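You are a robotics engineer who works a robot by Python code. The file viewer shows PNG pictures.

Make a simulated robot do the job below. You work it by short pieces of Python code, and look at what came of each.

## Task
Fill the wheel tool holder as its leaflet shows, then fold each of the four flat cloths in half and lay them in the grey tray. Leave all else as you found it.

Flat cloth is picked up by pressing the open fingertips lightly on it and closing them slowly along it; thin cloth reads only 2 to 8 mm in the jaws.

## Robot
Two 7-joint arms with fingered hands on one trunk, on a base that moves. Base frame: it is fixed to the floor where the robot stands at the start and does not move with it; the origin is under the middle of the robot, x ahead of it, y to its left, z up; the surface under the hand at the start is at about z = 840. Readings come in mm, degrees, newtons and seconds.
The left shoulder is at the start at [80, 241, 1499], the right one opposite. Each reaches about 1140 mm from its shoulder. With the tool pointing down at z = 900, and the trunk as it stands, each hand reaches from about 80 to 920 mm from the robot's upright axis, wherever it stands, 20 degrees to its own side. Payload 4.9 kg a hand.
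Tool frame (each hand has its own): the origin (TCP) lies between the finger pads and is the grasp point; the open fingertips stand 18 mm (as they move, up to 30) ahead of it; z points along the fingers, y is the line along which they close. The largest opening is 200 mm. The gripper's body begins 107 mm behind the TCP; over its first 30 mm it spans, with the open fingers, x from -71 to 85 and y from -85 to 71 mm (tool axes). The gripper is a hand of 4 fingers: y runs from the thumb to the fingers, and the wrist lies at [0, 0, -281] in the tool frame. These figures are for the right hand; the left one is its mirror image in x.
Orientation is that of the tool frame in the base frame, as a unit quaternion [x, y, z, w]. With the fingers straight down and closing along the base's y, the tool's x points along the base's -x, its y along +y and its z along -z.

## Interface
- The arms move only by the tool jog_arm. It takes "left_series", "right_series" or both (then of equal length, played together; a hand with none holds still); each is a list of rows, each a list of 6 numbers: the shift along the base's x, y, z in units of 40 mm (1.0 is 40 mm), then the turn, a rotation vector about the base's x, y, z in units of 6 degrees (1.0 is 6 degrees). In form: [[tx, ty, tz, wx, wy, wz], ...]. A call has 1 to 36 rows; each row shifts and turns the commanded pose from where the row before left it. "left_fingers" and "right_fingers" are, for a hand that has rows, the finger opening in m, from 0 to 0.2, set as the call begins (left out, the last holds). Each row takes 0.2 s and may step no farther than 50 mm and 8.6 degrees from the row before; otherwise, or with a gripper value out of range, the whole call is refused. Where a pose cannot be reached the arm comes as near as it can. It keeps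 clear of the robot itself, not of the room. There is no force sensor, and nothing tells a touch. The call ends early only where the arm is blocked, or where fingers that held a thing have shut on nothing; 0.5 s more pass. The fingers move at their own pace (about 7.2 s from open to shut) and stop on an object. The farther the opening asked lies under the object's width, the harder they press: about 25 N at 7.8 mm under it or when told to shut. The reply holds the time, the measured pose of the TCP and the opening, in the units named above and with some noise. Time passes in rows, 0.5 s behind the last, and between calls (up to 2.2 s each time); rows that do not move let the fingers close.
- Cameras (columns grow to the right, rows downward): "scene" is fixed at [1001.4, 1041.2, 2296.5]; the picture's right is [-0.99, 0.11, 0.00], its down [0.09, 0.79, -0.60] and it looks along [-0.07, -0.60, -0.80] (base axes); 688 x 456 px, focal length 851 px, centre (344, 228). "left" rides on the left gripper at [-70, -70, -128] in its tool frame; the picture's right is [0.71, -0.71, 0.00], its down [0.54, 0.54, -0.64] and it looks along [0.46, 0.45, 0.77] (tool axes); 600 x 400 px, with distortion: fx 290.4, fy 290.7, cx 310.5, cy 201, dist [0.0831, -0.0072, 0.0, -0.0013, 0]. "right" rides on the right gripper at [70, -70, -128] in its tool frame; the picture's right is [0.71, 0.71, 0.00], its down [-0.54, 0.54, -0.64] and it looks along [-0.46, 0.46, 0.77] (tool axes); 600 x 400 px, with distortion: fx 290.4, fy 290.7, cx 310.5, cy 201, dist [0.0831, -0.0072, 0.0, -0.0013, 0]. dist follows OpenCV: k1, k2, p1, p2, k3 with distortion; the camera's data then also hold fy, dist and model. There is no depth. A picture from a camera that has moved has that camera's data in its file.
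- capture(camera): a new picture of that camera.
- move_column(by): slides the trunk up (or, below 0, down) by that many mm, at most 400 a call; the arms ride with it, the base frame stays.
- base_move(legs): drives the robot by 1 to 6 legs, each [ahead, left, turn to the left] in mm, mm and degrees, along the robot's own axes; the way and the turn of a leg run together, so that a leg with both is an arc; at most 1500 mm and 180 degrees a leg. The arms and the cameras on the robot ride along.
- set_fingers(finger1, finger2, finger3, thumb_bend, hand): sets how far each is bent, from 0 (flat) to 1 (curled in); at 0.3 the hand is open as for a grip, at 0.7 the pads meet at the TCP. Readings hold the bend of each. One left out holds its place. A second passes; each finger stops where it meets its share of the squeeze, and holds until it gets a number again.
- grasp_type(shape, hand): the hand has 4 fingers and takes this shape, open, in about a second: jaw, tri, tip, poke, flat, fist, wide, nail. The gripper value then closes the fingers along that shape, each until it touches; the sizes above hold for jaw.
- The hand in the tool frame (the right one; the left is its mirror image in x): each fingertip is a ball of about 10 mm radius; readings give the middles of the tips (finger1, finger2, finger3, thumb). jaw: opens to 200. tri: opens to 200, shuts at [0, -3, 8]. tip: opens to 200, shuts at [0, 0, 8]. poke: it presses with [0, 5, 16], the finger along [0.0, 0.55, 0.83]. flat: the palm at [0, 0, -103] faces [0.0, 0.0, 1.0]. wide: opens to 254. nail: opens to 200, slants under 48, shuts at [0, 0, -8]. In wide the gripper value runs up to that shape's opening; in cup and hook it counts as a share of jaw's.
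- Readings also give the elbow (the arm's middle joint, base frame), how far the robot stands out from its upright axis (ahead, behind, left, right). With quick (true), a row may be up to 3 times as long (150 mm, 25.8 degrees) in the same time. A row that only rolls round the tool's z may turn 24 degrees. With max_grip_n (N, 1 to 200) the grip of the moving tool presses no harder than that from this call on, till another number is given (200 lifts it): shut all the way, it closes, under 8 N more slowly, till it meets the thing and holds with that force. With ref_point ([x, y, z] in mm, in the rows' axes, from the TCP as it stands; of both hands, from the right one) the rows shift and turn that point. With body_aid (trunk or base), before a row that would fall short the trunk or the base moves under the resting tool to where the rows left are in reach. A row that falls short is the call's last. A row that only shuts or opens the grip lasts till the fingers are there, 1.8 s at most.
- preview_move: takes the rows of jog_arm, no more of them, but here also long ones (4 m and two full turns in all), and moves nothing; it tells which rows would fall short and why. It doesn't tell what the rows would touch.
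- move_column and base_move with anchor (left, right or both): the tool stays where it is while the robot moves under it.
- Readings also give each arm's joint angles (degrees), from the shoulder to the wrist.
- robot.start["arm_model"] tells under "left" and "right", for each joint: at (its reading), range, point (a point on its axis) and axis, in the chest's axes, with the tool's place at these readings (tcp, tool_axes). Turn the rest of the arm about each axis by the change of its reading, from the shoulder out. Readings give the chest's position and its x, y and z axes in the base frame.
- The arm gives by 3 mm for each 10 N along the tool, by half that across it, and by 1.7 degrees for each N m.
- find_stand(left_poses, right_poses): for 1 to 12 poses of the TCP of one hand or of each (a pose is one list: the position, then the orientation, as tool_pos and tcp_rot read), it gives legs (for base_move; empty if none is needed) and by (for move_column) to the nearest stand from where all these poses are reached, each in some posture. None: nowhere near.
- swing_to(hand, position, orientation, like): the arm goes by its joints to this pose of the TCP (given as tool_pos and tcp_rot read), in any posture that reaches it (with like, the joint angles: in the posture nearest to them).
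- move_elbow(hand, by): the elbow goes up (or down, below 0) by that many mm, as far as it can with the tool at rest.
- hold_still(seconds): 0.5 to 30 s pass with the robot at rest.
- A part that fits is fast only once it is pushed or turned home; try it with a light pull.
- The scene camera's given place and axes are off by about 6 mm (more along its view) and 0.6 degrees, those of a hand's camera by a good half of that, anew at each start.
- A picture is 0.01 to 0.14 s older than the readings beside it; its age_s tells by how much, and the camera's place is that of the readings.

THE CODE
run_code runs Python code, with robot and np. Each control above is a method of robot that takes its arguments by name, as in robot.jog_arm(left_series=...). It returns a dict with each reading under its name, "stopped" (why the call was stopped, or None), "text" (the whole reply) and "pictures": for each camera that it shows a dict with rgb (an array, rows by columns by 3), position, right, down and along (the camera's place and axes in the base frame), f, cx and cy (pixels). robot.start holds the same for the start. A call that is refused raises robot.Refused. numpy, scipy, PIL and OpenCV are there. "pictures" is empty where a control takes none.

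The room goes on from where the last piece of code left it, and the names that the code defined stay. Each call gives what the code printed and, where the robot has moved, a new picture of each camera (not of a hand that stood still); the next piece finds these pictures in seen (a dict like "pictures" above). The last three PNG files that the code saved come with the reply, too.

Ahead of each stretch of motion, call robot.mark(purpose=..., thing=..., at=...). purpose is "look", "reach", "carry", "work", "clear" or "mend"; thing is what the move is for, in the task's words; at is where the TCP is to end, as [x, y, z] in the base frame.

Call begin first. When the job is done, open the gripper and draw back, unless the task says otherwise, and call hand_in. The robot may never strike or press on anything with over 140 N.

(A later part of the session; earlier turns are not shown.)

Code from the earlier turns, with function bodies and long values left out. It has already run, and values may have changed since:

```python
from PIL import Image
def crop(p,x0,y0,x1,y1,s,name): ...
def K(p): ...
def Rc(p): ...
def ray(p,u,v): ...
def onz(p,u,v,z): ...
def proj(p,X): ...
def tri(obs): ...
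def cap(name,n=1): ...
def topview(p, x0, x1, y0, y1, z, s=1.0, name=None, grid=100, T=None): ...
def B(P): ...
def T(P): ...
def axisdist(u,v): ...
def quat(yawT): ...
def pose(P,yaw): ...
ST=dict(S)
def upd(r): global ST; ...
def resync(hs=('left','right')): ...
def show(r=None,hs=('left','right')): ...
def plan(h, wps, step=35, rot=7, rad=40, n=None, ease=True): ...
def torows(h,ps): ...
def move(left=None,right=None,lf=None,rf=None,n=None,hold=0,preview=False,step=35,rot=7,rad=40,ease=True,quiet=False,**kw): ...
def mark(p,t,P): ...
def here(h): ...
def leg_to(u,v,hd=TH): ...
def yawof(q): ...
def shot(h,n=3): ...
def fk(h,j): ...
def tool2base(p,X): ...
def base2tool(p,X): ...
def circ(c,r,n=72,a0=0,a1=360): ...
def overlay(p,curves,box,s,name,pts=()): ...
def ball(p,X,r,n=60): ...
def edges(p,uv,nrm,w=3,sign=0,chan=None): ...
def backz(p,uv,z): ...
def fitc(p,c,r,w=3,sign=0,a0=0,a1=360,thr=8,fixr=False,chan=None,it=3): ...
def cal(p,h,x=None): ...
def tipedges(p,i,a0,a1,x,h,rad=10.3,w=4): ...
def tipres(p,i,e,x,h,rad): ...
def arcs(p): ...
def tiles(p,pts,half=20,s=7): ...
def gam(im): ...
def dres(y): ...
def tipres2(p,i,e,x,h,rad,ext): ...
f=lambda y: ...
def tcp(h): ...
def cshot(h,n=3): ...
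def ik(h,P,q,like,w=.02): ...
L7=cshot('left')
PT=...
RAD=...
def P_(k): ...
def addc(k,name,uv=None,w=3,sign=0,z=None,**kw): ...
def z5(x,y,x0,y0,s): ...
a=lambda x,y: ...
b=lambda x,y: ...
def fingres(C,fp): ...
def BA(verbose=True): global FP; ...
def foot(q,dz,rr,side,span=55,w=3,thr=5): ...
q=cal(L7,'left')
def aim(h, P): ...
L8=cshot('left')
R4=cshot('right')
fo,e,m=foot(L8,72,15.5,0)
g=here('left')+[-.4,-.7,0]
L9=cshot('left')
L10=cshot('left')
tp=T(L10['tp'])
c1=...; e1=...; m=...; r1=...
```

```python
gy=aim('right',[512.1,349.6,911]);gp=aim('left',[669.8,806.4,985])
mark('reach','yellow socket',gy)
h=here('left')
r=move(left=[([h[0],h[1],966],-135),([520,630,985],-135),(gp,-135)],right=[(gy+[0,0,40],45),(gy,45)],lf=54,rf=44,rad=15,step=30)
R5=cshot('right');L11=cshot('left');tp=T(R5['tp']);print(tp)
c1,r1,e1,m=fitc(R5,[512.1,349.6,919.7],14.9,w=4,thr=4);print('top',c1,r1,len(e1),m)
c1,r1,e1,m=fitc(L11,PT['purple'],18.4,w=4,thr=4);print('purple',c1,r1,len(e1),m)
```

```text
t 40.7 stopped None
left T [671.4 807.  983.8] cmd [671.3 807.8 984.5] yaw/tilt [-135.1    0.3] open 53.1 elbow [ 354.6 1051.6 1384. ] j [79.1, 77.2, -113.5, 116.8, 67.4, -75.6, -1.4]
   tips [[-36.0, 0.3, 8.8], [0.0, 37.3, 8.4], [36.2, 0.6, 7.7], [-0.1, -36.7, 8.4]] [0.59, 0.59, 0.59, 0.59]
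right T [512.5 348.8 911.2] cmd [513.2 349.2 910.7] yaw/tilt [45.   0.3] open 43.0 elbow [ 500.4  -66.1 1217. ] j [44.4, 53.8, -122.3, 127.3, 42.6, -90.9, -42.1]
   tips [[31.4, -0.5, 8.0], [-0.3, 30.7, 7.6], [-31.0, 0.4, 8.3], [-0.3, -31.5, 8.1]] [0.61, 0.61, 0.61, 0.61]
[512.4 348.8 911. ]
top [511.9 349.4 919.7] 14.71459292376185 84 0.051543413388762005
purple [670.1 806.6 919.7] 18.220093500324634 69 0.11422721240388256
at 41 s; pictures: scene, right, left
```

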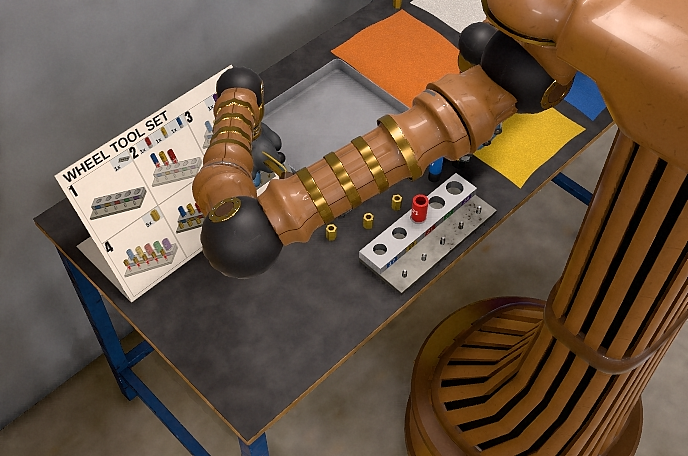

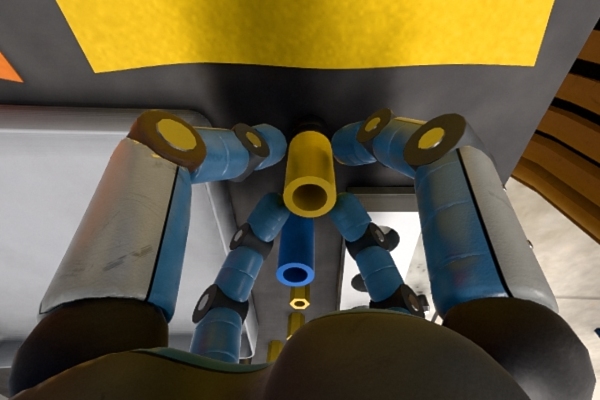

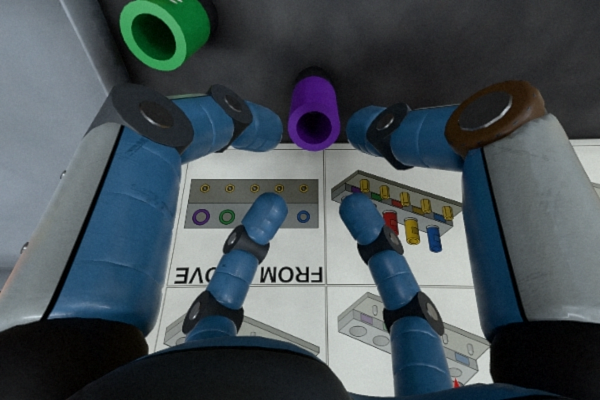

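```python
def close_at(h,P,yaw,N=20,hold=5):
    g=aim(h,P);kw={h:[(g,yaw)],h[0]+'f':0}
    return move(hold=hold,max_grip_n=N,**kw)
mark('reach','yellow socket',[512,349.5,911])
r=close_at('right',[512,349.5,911],45)
assert 20<ST['right_opening']<31
g=aim('right',[454.0,606.7,953]);h=here('right')
mark('carry','yellow socket',g)
r=move(right=[([h[0],h[1],1018],45),([g[0],g[1],1018],-45),(g,-45)],rad=35,step=30,rot=8,hold=1)
def check(h,hole,rf,dz=71.5):
    q=cshot(h);tp=T(q['tp']);fo,e,m=foot(q,dz,rf,0)
    cp=T(q['position']);a=np.degrees(np.arctan2(cp[1]-tp[1],cp[0]-tp[0]))
    c,r_,e2,m2=fitc(q,PT[hole],RAD[hole],w=1.75,sign=1,a0=a-80,a1=a+80,fixr=True,thr=6)
    c1,r1,e1,m1=fitc(q,tp+[0,0,80-dz],rf+.6,w=4,thr=4)
    print('tp',tp,'foot',tp+fo,len(e),round(m,2),'hole',c,len(e2),round(m2,2),'map',PT[hole],'top',c1-tp,round(r1,2))
    Image.fromarray(gam(overlay(q,[e,e2,e1],(250,80,375,230),7,None))).save('a.png')
    return q,tp+fo,c
R6,ft,hc=check('right','h19',14.1)
```

```text
t 43.3 stopped None
right T [512.  349.7 911.2] cmd [512.8 349.9 910.7] yaw/tilt [45.   0.3] open 23.2 elbow [ 501.   -65.3 1216. ] j [44.3, 53.7, -122.3, 127.3, 42.6, -91.0, -42.0]
   tips [[21.9, 0.2, 7.4], [0.6, 22.0, 8.3], [-19.5, 1.3, 7.9], [-0.4, -20.9, 7.9]] [0.65, 0.65, 0.66, 0.65]
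t 47.8 stopped None
right T [454.1 607.  953.4] cmd [454.7 607.  952.5] yaw/tilt [-44.9   0.2] open 24.2 elbow [ 581.9  210.4 1226. ] j [-3.0, 53.3, -98.6, 109.2, 52.6, -94.8, 67.9]
   tips [[21.9, 0.2, 7.4], [0.9, 21.2, 7.0], [-19.9, 0.6, 6.8], [-0.4, -20.9, 7.9]] [0.66, 0.66, 0.66, 0.65]
tp [454.  607.2 953.4] foot [455.4 608.4 881.9] 90 0.05 hole [455.3 607.4 875.4] 90 0.09 map [454.  606.7 875.4] top [0.9 0.6 8.5] 14.87
at 48 s; pictures: scene, right, a.png
```

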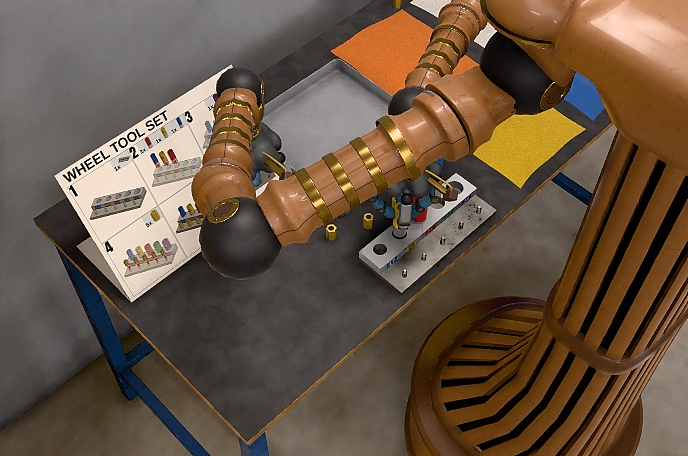

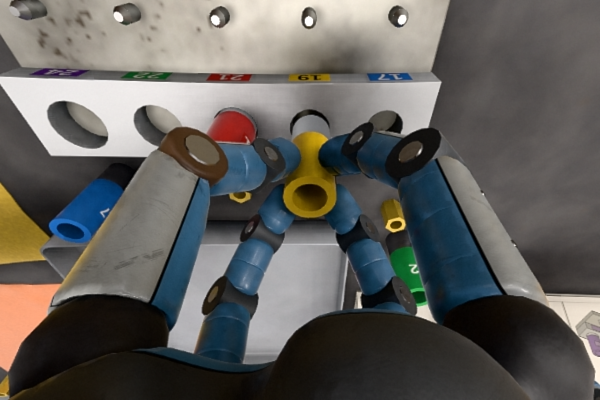

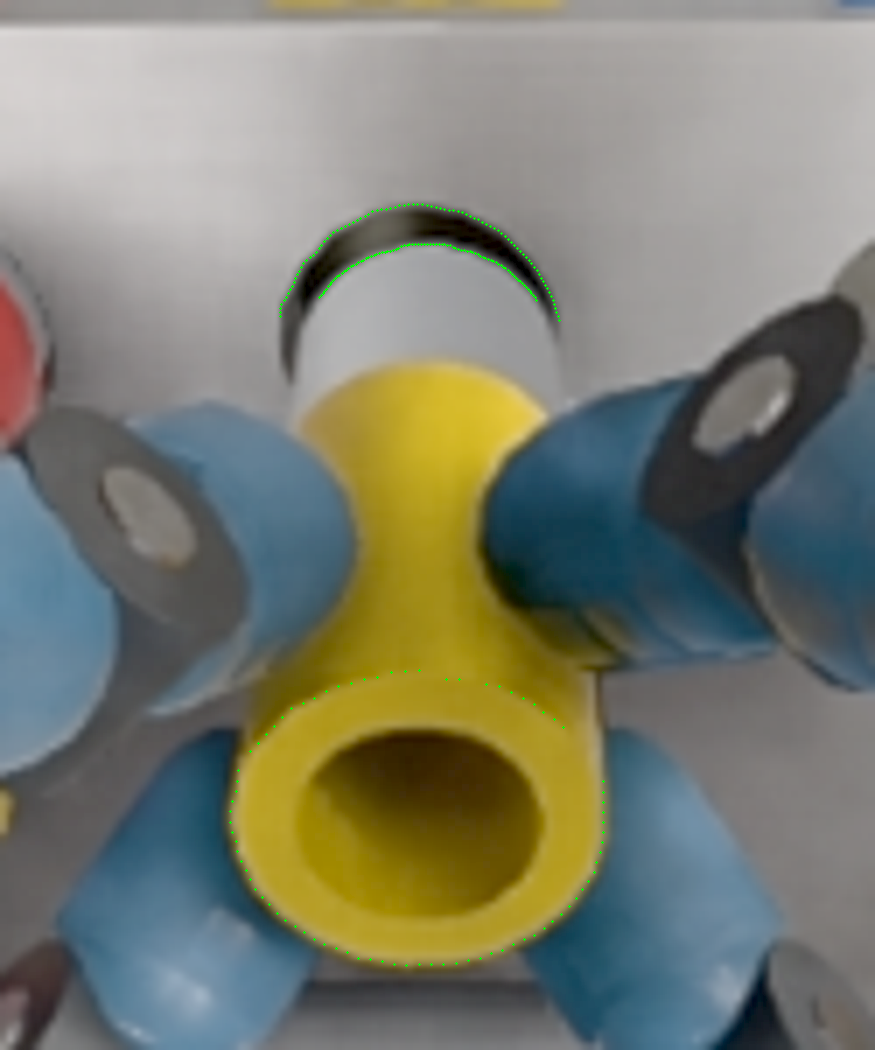

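```python
def seat(h,d,yaw,name,zt=923.4):
    g=here(h)+[d[0],d[1],0];dz=here(h)[2]-tcp(h)[2]
    mark('carry',name,[g[0],g[1],zt])
    r=move(step=6,rot=2,rad=1,**{h:[([g[0],g[1],949+dz],yaw),([g[0],g[1],zt+dz],yaw)]})
    q=cshot(h);tp=T(q['tp'])
    c1,r1,e1,m=fitc(q,tp+[0,0,8.5],15.5,w=5,thr=4);print('tp',tp,'top',c1-tp,round(r1,2),len(e1),round(m,2))
    return q
R7=seat('right',[-.4,-1.1],-45,'yellow socket')
```

```text
t 49.7 stopped None
right T [454.1 606.  924.3] cmd [454.3 605.9 922.5] yaw/tilt [-44.9   0.2] open 24.2 elbow [ 573.   207.1 1215. ] j [-2.5, 51.6, -100.5, 106.8, 50.3, -92.5, 66.6]
   tips [[21.9, 0.2, 7.4], [0.9, 21.2, 7.0], [-19.9, 0.6, 6.8], [1.0, -20.1, 7.5]] [0.66, 0.66, 0.66, 0.65]
tp [454.2 606.  924.4] top [1.2 0.6 8.5] 14.84 79 0.05
at 50 s; pictures: scene, right
```

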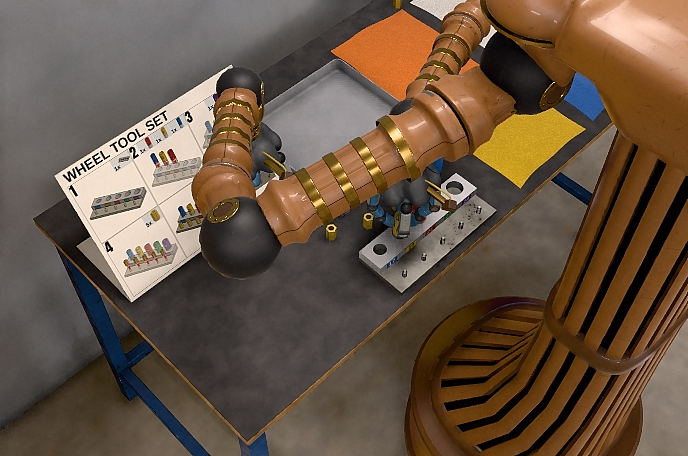

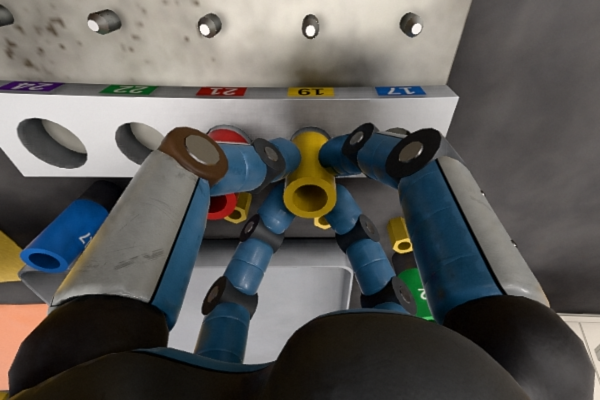

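```python
mark('clear','yellow socket',[454,606,968])
r=move(right=[(here('right')+[0,0,1],-45)],rf=43,hold=1,quiet=True)
R8=cshot('right')
c1,r1,e1,m=fitc(R8,[455,607,932.3],14.8,w=4,thr=4);print('yellow top',c1,r1,m)
g=aim('right',[522.6,420.1,911]);h=here('right')
mark('reach','blue socket',g)
r=move(right=[([h[0],h[1],975],-45),([g[0],g[1],972],-45),(g,-45)],rad=22,step=25)
R9=cshot('right');tp=T(R9['tp']);print(tp)
cb,r1,e1,m=fitc(R9,PT['blue'],13.5,w=4,thr=4);print('top',cb,r1,len(e1),m)
```

```text
yellow top [455.4 606.4 932.3] 14.872367355723066 0.06009062185119518
t 54.1 stopped None
right T [523.2 420.  910.4] cmd [523.2 420.2 910.7] yaw/tilt [-44.9   0.2] open 43.7 elbow [ 566.7    9.  1240. ] j [28.6, 57.1, -116.9, 120.7, 48.4, -87.2, 55.8]
   tips [[30.8, 0.2, 8.9], [0.8, 31.5, 8.4], [-31.0, -0.3, 8.3], [-0.3, -30.9, 8.4]] [0.61, 0.61, 0.62, 0.61]
[523.2 420.4 910.4]
top [523.2 420.1 919.7] 13.512443863940724 78 0.07022441602619356
at 54 s; pictures: scene, right
```

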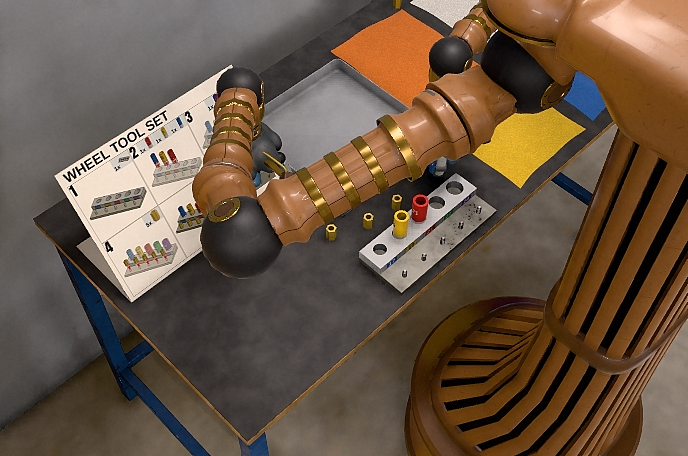

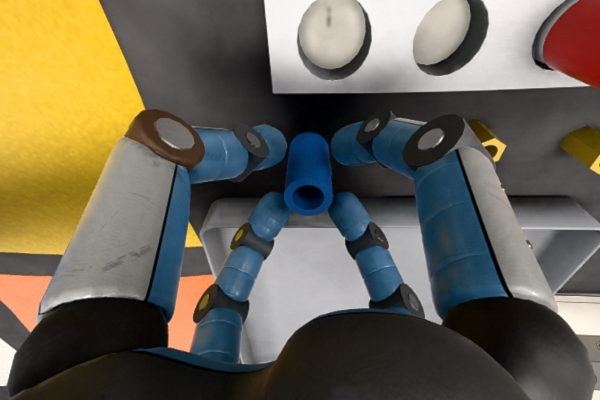

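```python
mark('reach','blue socket',[523.2,420.1,911])
r=move(right=[(here('right'),-45)],rf=0,hold=4,max_grip_n=20)
assert 18<ST['right_opening']<29
g=aim('right',[454.2,664.6,952]);h=here('right')
mark('carry','blue socket',g)
r=move(right=[([h[0],h[1],1016],-45),([g[0],g[1],1016],-45),(g,-45)],rad=35,step=32,hold=1)
R10,ft,hc=check('right','h17',12.9,dz=70.8)
```

```text
t 56.3 stopped None
right T [523.  420.1 910.3] cmd [523.2 420.2 910.7] yaw/tilt [-44.9   0.2] open 22.8 elbow [ 566.7    9.  1240. ] j [28.6, 57.1, -117.0, 120.7, 48.4, -87.2, 55.8]
   tips [[20.3, -0.3, 8.1], [1.3, 20.3, 8.3], [-20.1, 0.2, 7.5], [0.2, -20.7, 8.0]] [0.66, 0.66, 0.66, 0.65]
t 59.9 stopped None
right T [454.  664.1 951.8] cmd [454.3 664.4 952.4] yaw/tilt [-44.9   0.3] open 23.0 elbow [ 579.2  267.  1240. ] j [-11.8, 55.1, -94.5, 100.7, 54.9, -92.5, 67.6]
   tips [[20.3, -0.3, 8.1], [0.2, 19.2, 7.1], [-20.1, 0.2, 7.5], [0.0, -20.0, 8.3]] [0.66, 0.67, 0.66, 0.65]
tp [453.9 664.1 951.8] foot [455.8 663.6 881. ] 90 0.04 hole [455.2 665.2 875.4] 90 0.05 map [453.8 664.6 875.4] top [ 0.8 -0.3  9.2] 13.66
at 60 s; pictures: scene, right, a.png
```

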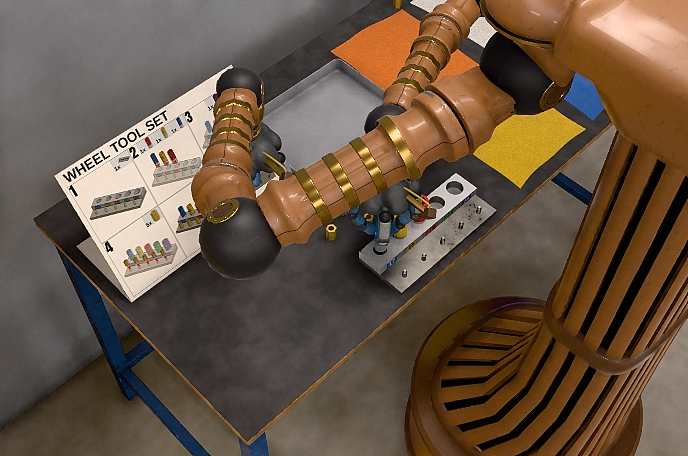

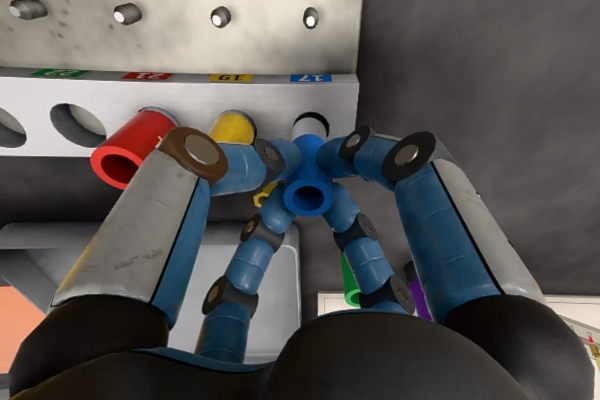

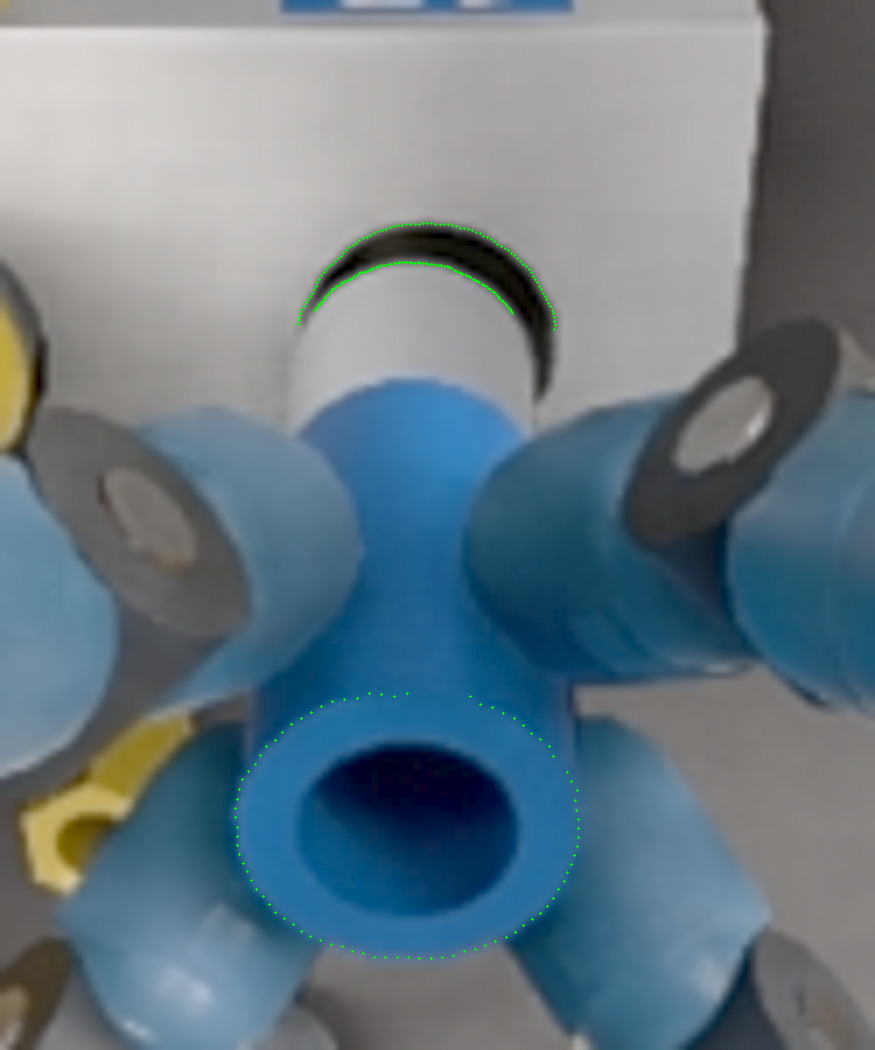

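```python
R11=seat('right',[-.6,1.6],-45,'blue socket',923.4)
sc2=cshot('scene',4);print(T(onz(sc2,397.2,5.5,840)))
crop(sc2,370,0,430,30,14,'a.png')
topview(sc2,300,1100,-400,700,840,1.2,'b.png',T=B,grid=50);
```

```text
t 61.8 stopped None
right T [453.7 665.8 924.4] cmd [453.7 666.  924. ] yaw/tilt [-44.9   0.2] open 23.0 elbow [ 570.8  266.  1229. ] j [-12.1, 53.5, -95.6, 98.1, 53.0, -90.4, 66.4]
   tips [[20.3, -0.3, 8.1], [0.2, 19.2, 7.1], [-20.1, 0.2, 7.5], [0.0, -20.0, 8.3]] [0.66, 0.67, 0.66, 0.65]
tp [453.8 665.9 924.4] top [ 1.2 -0.5  8.5] 13.8 78 0.09
[984.8  48.7 840. ]
at 62 s; pictures: scene, right, a.png, b.png
```

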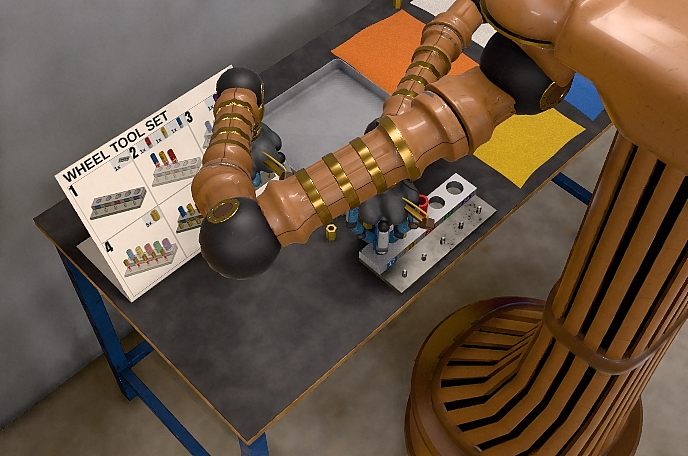

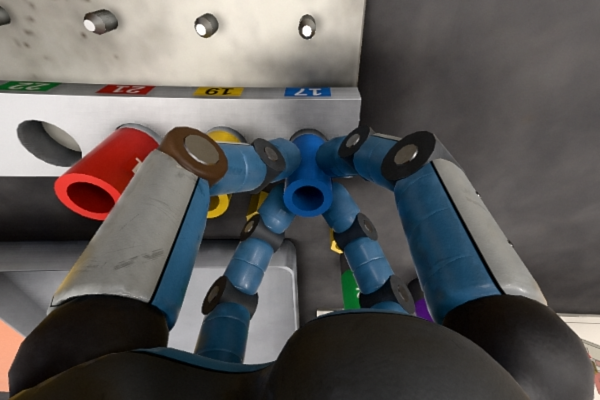

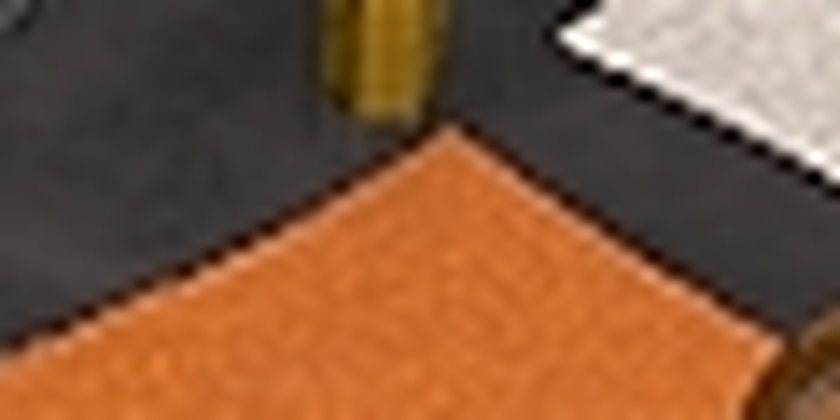

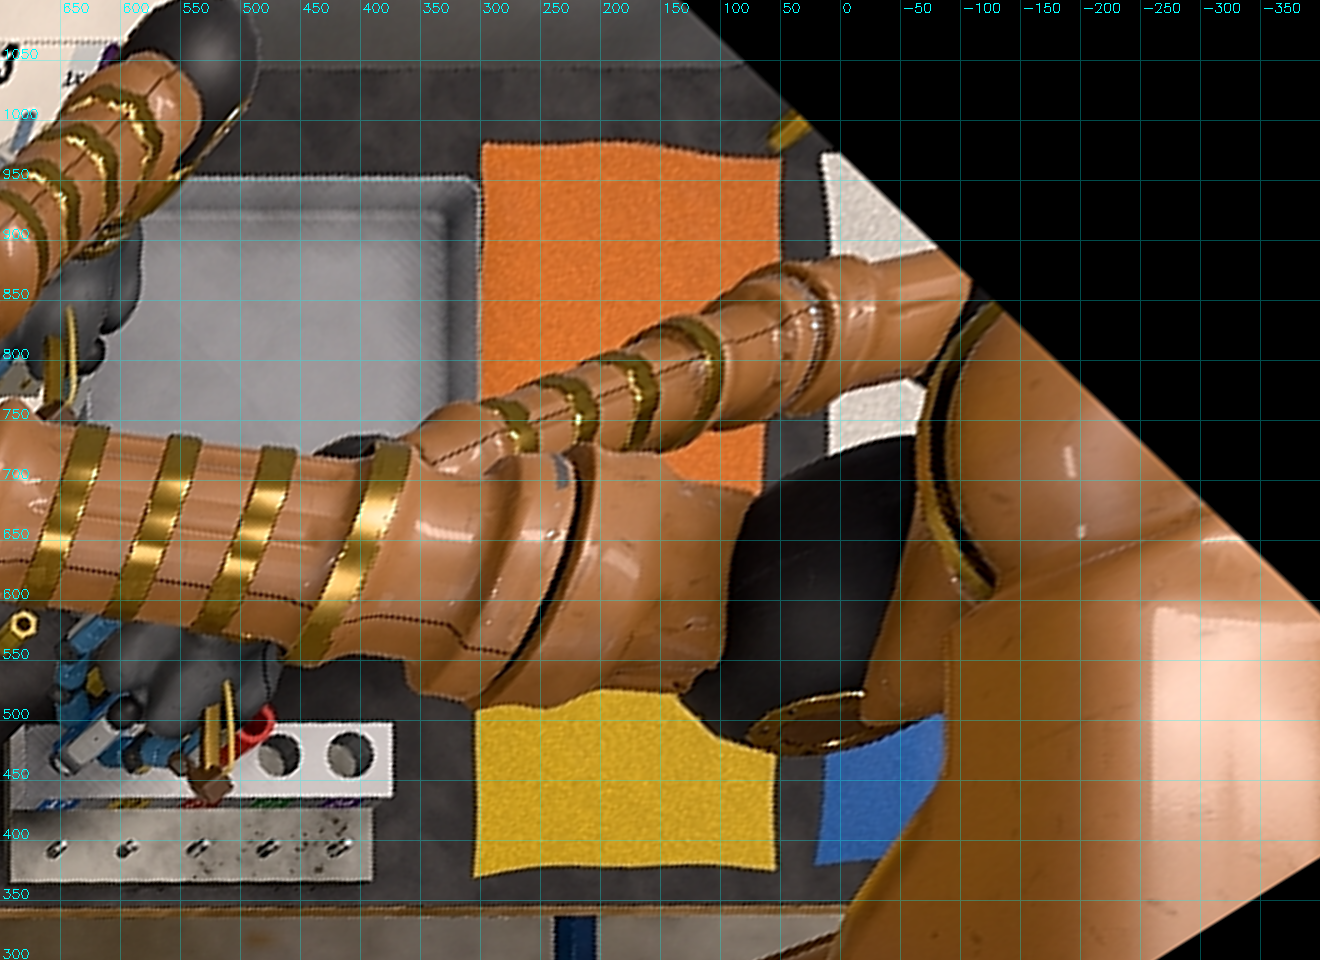

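```python
mark('clear','blue socket',[454,666,975])
r=move(right=[(here('right')+[0,0,.5],-45)],rf=42,hold=1,quiet=True)
R12=cshot('right');c1,r1,e1,m=fitc(R12,[455,665,932.3],13.6,w=4,thr=4);print('blue top',c1,r1,m)
h=here('right');gp=aim('left',[670,806.6,911])
mark('reach','purple socket',gp)
r=move(right=[([h[0],h[1],985],-45),([560,430,1040],-45),([800,130,1060],-45)],left=[(gp+[0,0,35],-135),(gp,-135)],lf=50,rad=30,step=40)
L12=cshot('left');R13=cshot('right');print(T(L12['tp']))
c1,r1,e1,m=fitc(L12,PT['purple'],18.3,w=4,thr=4);print('purple',c1,r1,len(e1),m)
```

```text
blue top [455.5 665.  932.3] 13.646728570909769 0.07906101726634063
t 67.8 stopped None
left T [670.9 806.1 910.1] cmd [671.2 807.7 911.4] yaw/tilt [-135.1    0.2] open 49.7 elbow [ 356.9 1038.4 1343. ] j [78.2, 72.2, -118.7, 110.8, 61.8, -71.2, -2.8]
   tips [[-34.3, 0.5, 8.4], [0.3, 34.7, 8.7], [35.0, 0.2, 8.0], [0.3, -35.2, 8.5]] [0.6, 0.6, 0.6, 0.6]
right T [ 799.6  128.7 1060.8] cmd [ 800.  130. 1060.] yaw/tilt [-44.9   0.1] open 42.8 elbow [ 511.5 -173.7 1375. ] j [54.3, 74.6, -97.2, 105.5, 73.1, -87.3, 7.1]
   tips [[31.1, 0.0, 8.6], [-0.5, 31.0, 8.0], [-30.5, 0.4, 8.1], [-0.2, -29.3, 8.6]] [0.62, 0.62, 0.62, 0.61]
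[669.7 805.9 910.3]
purple [670.  806.9 919.7] 18.137619405010312 74 0.09374067565530453
at 68 s; pictures: scene, right, left
```

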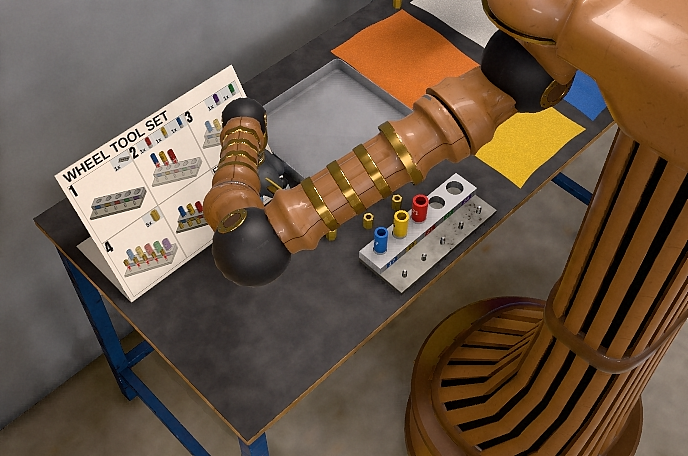

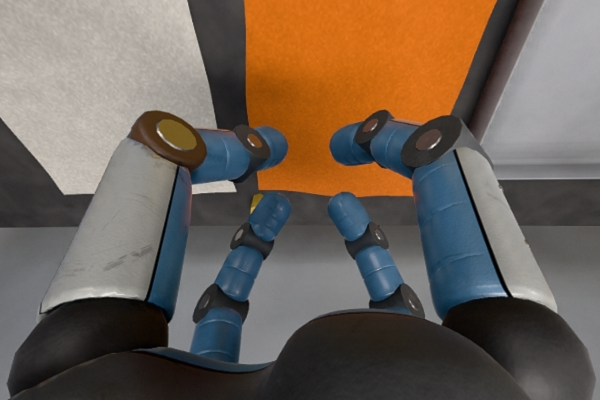

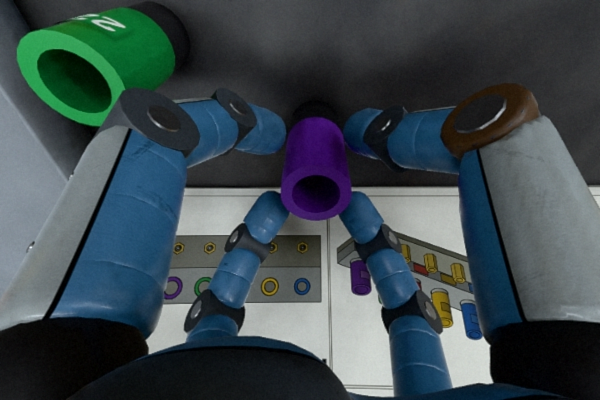

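```python
r=close_at('left',[670,806.8,910.5],-135,hold=4)
assert 28<ST['left_opening']<38
g=aim('left',[454.5,433.2,952]);h=here('left')
mark('carry','purple socket',g)
r=move(left=[([h[0],h[1],1012],-135),([560,620,1012],-135),([g[0]+10,g[1]+5,990],-135),(g,-135)],rad=30,step=35,hold=1)
L13,ft,hc=check('left','h24',17.6,dz=70.8)
```

```text
t 69.7 stopped None
left T [670.8 808.  910.7] cmd [671.5 808.6 911.5] yaw/tilt [-135.1    0.1] open 30.8 elbow [ 356.2 1039.  1344. ] j [78.3, 72.3, -118.6, 110.8, 61.9, -71.2, -3.0]
   tips [[-25.1, 0.0, 8.2], [-0.4, 23.8, 7.5], [24.0, 0.3, 7.7], [-0.2, -24.4, 6.8]] [0.64, 0.64, 0.65, 0.63]
t 74.4 stopped None
left T [456.3 433.2 951.8] cmd [456.3 434.2 952.6] yaw/tilt [-135.1    0.1] open 31.1 elbow [ 499.6  845.7 1205. ] j [44.3, 52.0, -123.6, 136.3, 41.3, -98.2, 55.4]
   tips [[-25.1, 0.0, 8.2], [-0.4, 23.8, 6.8], [23.6, 0.5, 7.7], [0.0, -24.6, 8.5]] [0.64, 0.65, 0.64, 0.63]
tp [455.2 432.7 952. ] foot [456.  431.8 881.2] 90 0.05 hole [454.1 432.4 875.4] 90 0.1 map [455.  433.2 875.4] top [ 0.6 -0.2  9.2] 18.33
at 74 s; pictures: scene, left, a.png
```

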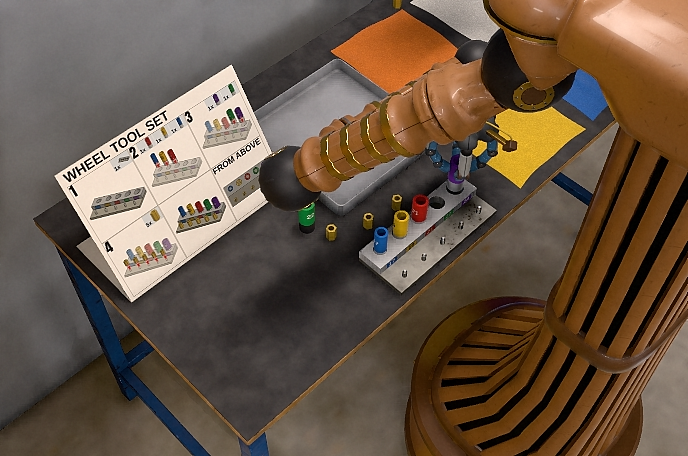

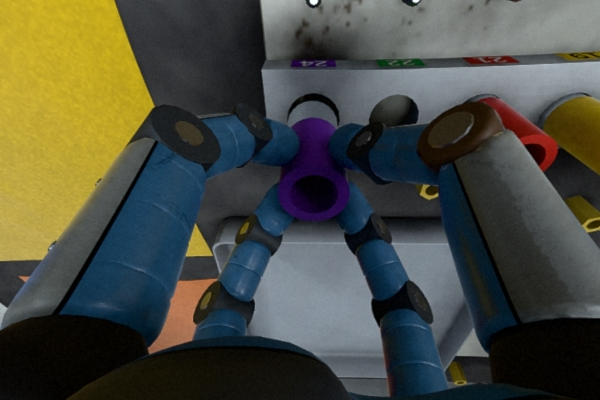

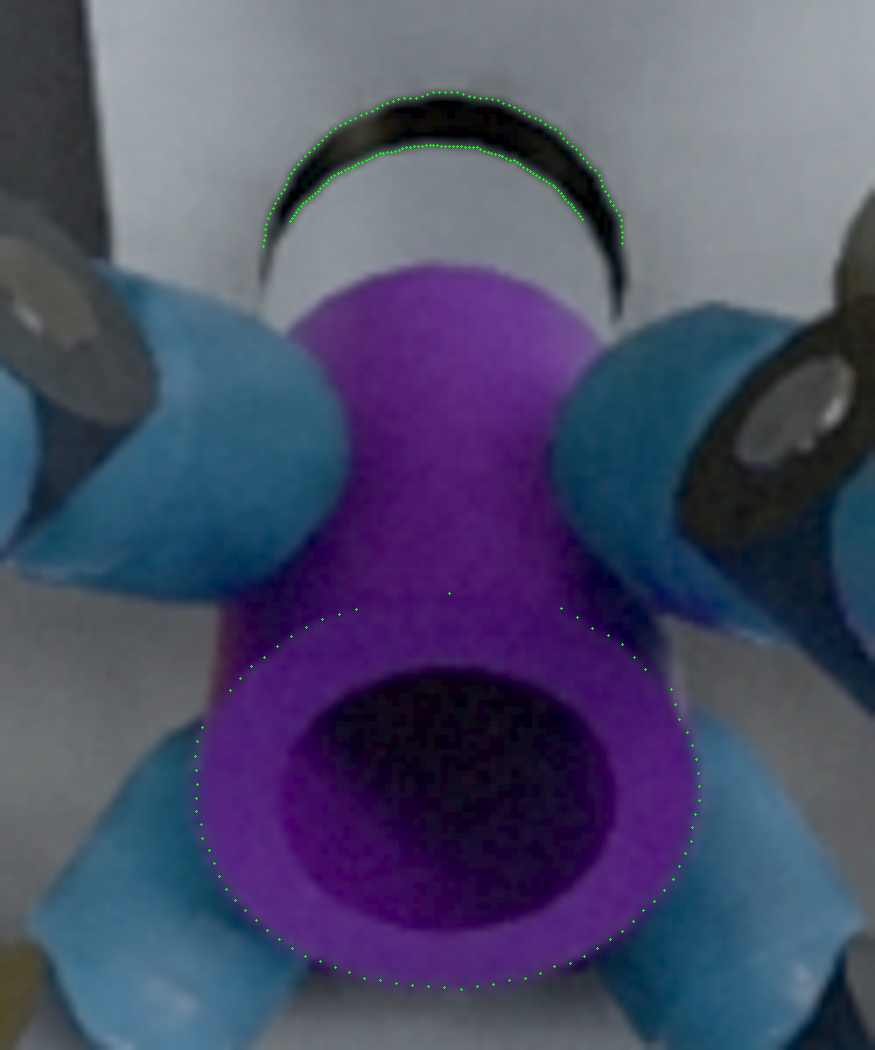

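```python
L14=seat('left',[-1.4,.6],-135,'purple socket',923.2)
tp=T(L14['tp']);c1,r1,e1,m=fitc(L14,tp+[0,0,9.2],18.3,w=4,thr=4);print(c1-tp,r1)
```

```text
t 76.1 stopped None
left T [454.9 434.1 923.5] cmd [454.9 434.8 923.8] yaw/tilt [-135.1    0.1] open 31.1 elbow [ 493.6  847.8 1202. ] j [45.1, 51.7, -126.8, 133.6, 38.9, -94.9, 54.6]
   tips [[-25.1, 0.0, 8.2], [-0.4, 23.8, 6.8], [23.6, 0.5, 7.7], [0.0, -24.6, 8.5]] [0.64, 0.65, 0.64, 0.63]
tp [453.6 433.8 923.7] top [-2.3  0.1  8.5] 15.73 36 0.18
[ 0.5 -0.4  9.2] 18.32274239483763
at 76 s; pictures: scene, left
```

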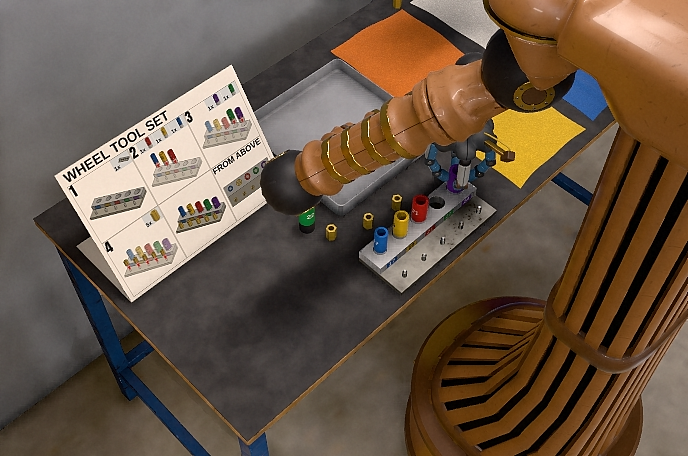

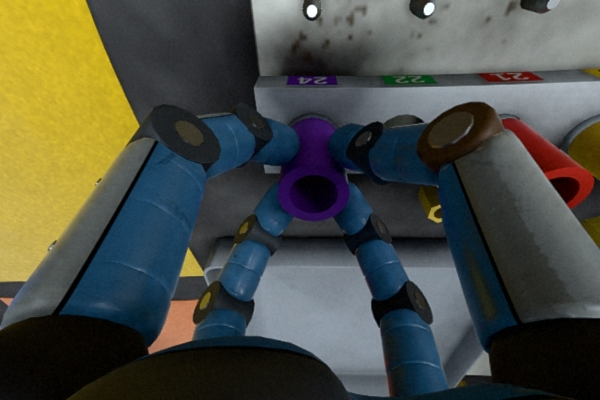

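```python
mark('clear','purple socket',[454,434,975])
r=move(left=[(here('left'),-135)],lf=50,hold=1,quiet=True)
L15=cshot('left');c1,r1,e1,m=fitc(L15,[454.5,433,932.3],18.3,w=4,thr=4);print('purple top',c1,r1,m)
g=aim('left',[617.2,716.2,911]);h=here('left')
mark('reach','green socket',g)
r=move(left=[([h[0],h[1],975],-135),([g[0],g[1],972],-135),(g,-135)],lf=48,rad=22,step=30)
L16=cshot('left');print(T(L16['tp']))
cg,r1,e1,m=fitc(L16,PT['green'],16.9,w=4,thr=4);print('green',cg,r1,len(e1),m)
```

```text
purple top [454.7 432.3 932.3] 18.352097664946005 0.08435220151091372
t 82.0 stopped None
left T [618.7 716.6 911.2] cmd [618.9 717.9 911.3] yaw/tilt [-135.1    0.1] open 48.1 elbow [ 383.2 1028.  1341. ] j [74.1, 72.4, -124.3, 121.2, 55.6, -72.2, 13.4]
   tips [[-32.8, 0.1, 8.7], [0.5, 33.7, 7.9], [32.3, 0.0, 7.9], [0.1, -33.1, 8.5]] [0.61, 0.6, 0.61, 0.6]
[617.4 716.2 911.5]
green [617.5 716.2 919.6] 16.82673480409672 80 0.054959674024257055
at 82 s; pictures: scene, left
```

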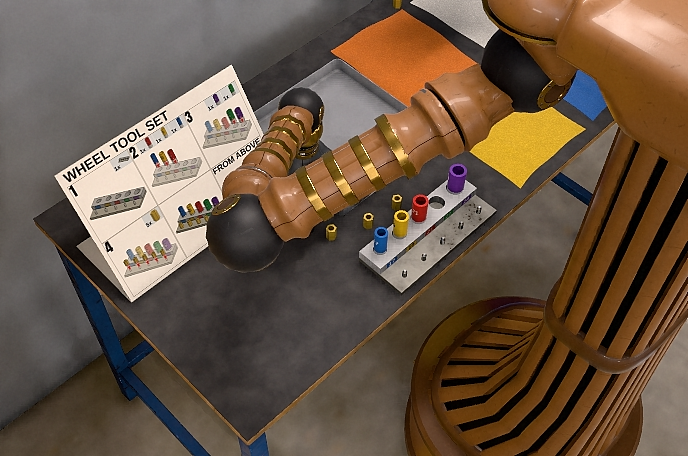

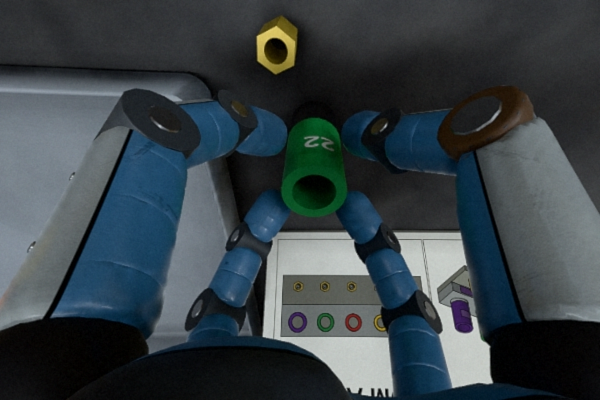

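```python
mark('reach','green socket',[617.4,716.2,911])
r=move(left=[(here('left'),-135)],lf=0,hold=4,max_grip_n=20)
assert 25<ST['left_opening']<36
g=aim('left',[453.4,491.4,952]);h=here('left')
mark('carry','green socket',g)
r=move(left=[([h[0],h[1],985],-135),([530,g[1],980],-135),([g[0],g[1],970],-135),(g,-135)],rad=30,step=32,hold=1)
L17,ft,hc=check('left','h22',16.3,dz=71.6)
```

```text
t 84.2 stopped None
left T [618.7 716.7 910.8] cmd [618.9 717.9 911.3] yaw/tilt [-135.1    0.1] open 30.8 elbow [ 383.2 1028.  1341. ] j [74.1, 72.3, -124.4, 121.1, 55.6, -72.2, 13.4]
   tips [[-23.0, -0.1, 8.1], [0.8, 22.9, 8.7], [23.8, 0.4, 7.4], [0.1, -24.5, 7.0]] [0.65, 0.65, 0.65, 0.63]
t 88.3 stopped None
left T [454.6 491.6 951.4] cmd [454.7 492.9 952.2] yaw/tilt [-135.1    0.1] open 31.1 elbow [ 483.6  906.4 1243. ] j [52.4, 58.6, -129.7, 140.2, 40.9, -92.8, 53.4]
   tips [[-22.5, -0.8, 7.0], [0.5, 22.3, 7.1], [22.9, 0.6, 7.3], [0.1, -24.5, 7.0]] [0.65, 0.65, 0.65, 0.63]
tp [453.5 491.2 951.8] foot [453.6 491.8 880.2] 90 0.07 hole [454.3 490.6 875.4] 81 0.1 map [454.7 491.1 875.4] top [0.2 0.6 8.4] 16.89
at 88 s; pictures: scene, left, a.png
```

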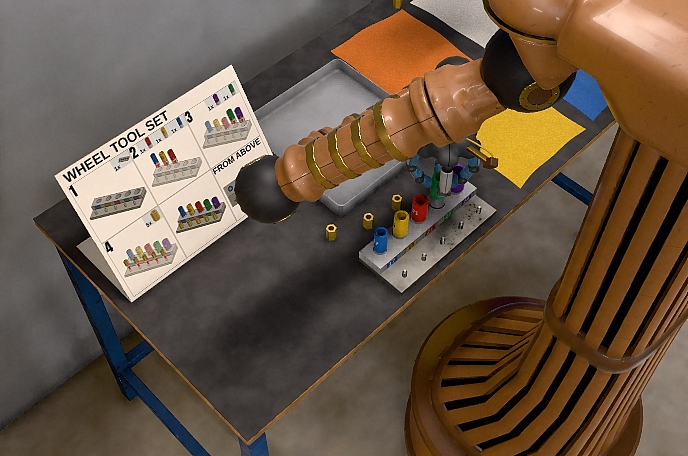

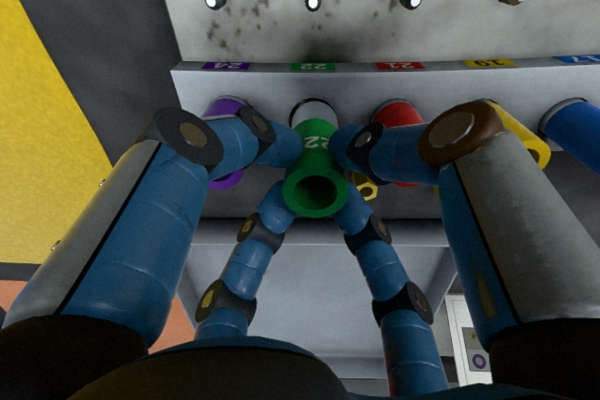

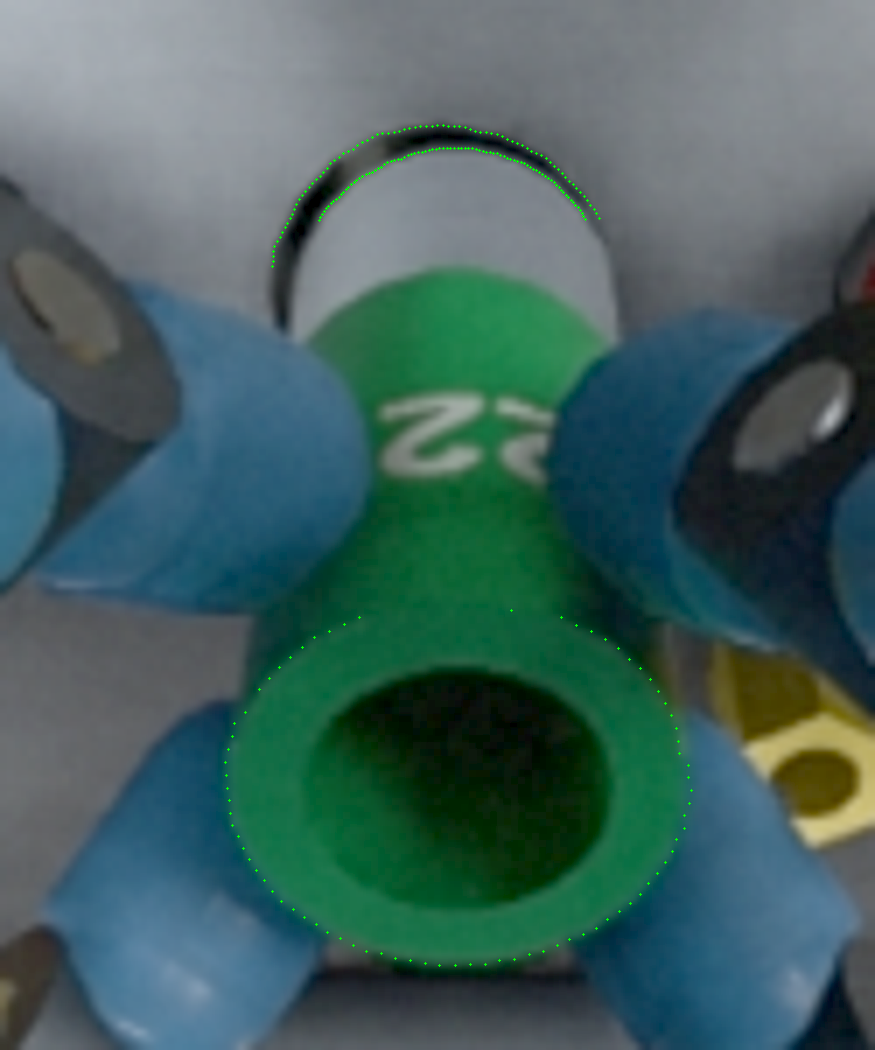

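```python
L18=seat('left',[.7,-1.1],-135,'green socket',924)
tp=T(L18['tp']);c1,r1,e1,m=fitc(L18,tp+[0,0,8.4],16.9,w=4,thr=4);print(c1-tp,r1)
if abs(tp[2]-924)<1.5 and abs(r1-16.9)<.3:
    mark('clear','green socket',[454,491,975])
    r=move(left=[(here('left'),-135)],lf=47,hold=1,quiet=True)
    L19=cshot('left');c1,r1,e1,m=fitc(L19,[454.5,490.7,932.3],16.9,w=4,thr=4);print('green top',c1,r1,m)
ims=[np.array(Image.fromarray(p['rgb'][:50]).resize((1500,125),Image.BICUBIC)) for p in (L10,L18,R7,R11,R6)]
Image.fromarray(np.vstack(ims)).save('a.png')
```

```text
t 89.8 stopped None
left T [455.4 490.3 924.4] cmd [455.4 491.8 924.4] yaw/tilt [-135.1    0.1] open 31.1 elbow [ 480.3  903.9 1237. ] j [52.6, 57.8, -132.2, 137.1, 38.6, -90.2, 52.5]
   tips [[-22.5, -0.8, 7.0], [0.5, 22.3, 7.1], [22.9, 0.6, 7.3], [0.1, -24.5, 7.0]] [0.65, 0.66, 0.65, 0.63]
tp [454.4 489.9 924.7] top [0.2 0.7 8.5] 16.88 73 0.08
[0.3 0.7 8.4] 16.89475179569121
green top [455.5 490.9 932.3] 16.998973799995767 0.08069842993231546
at 91 s; pictures: scene, left, a.png
```

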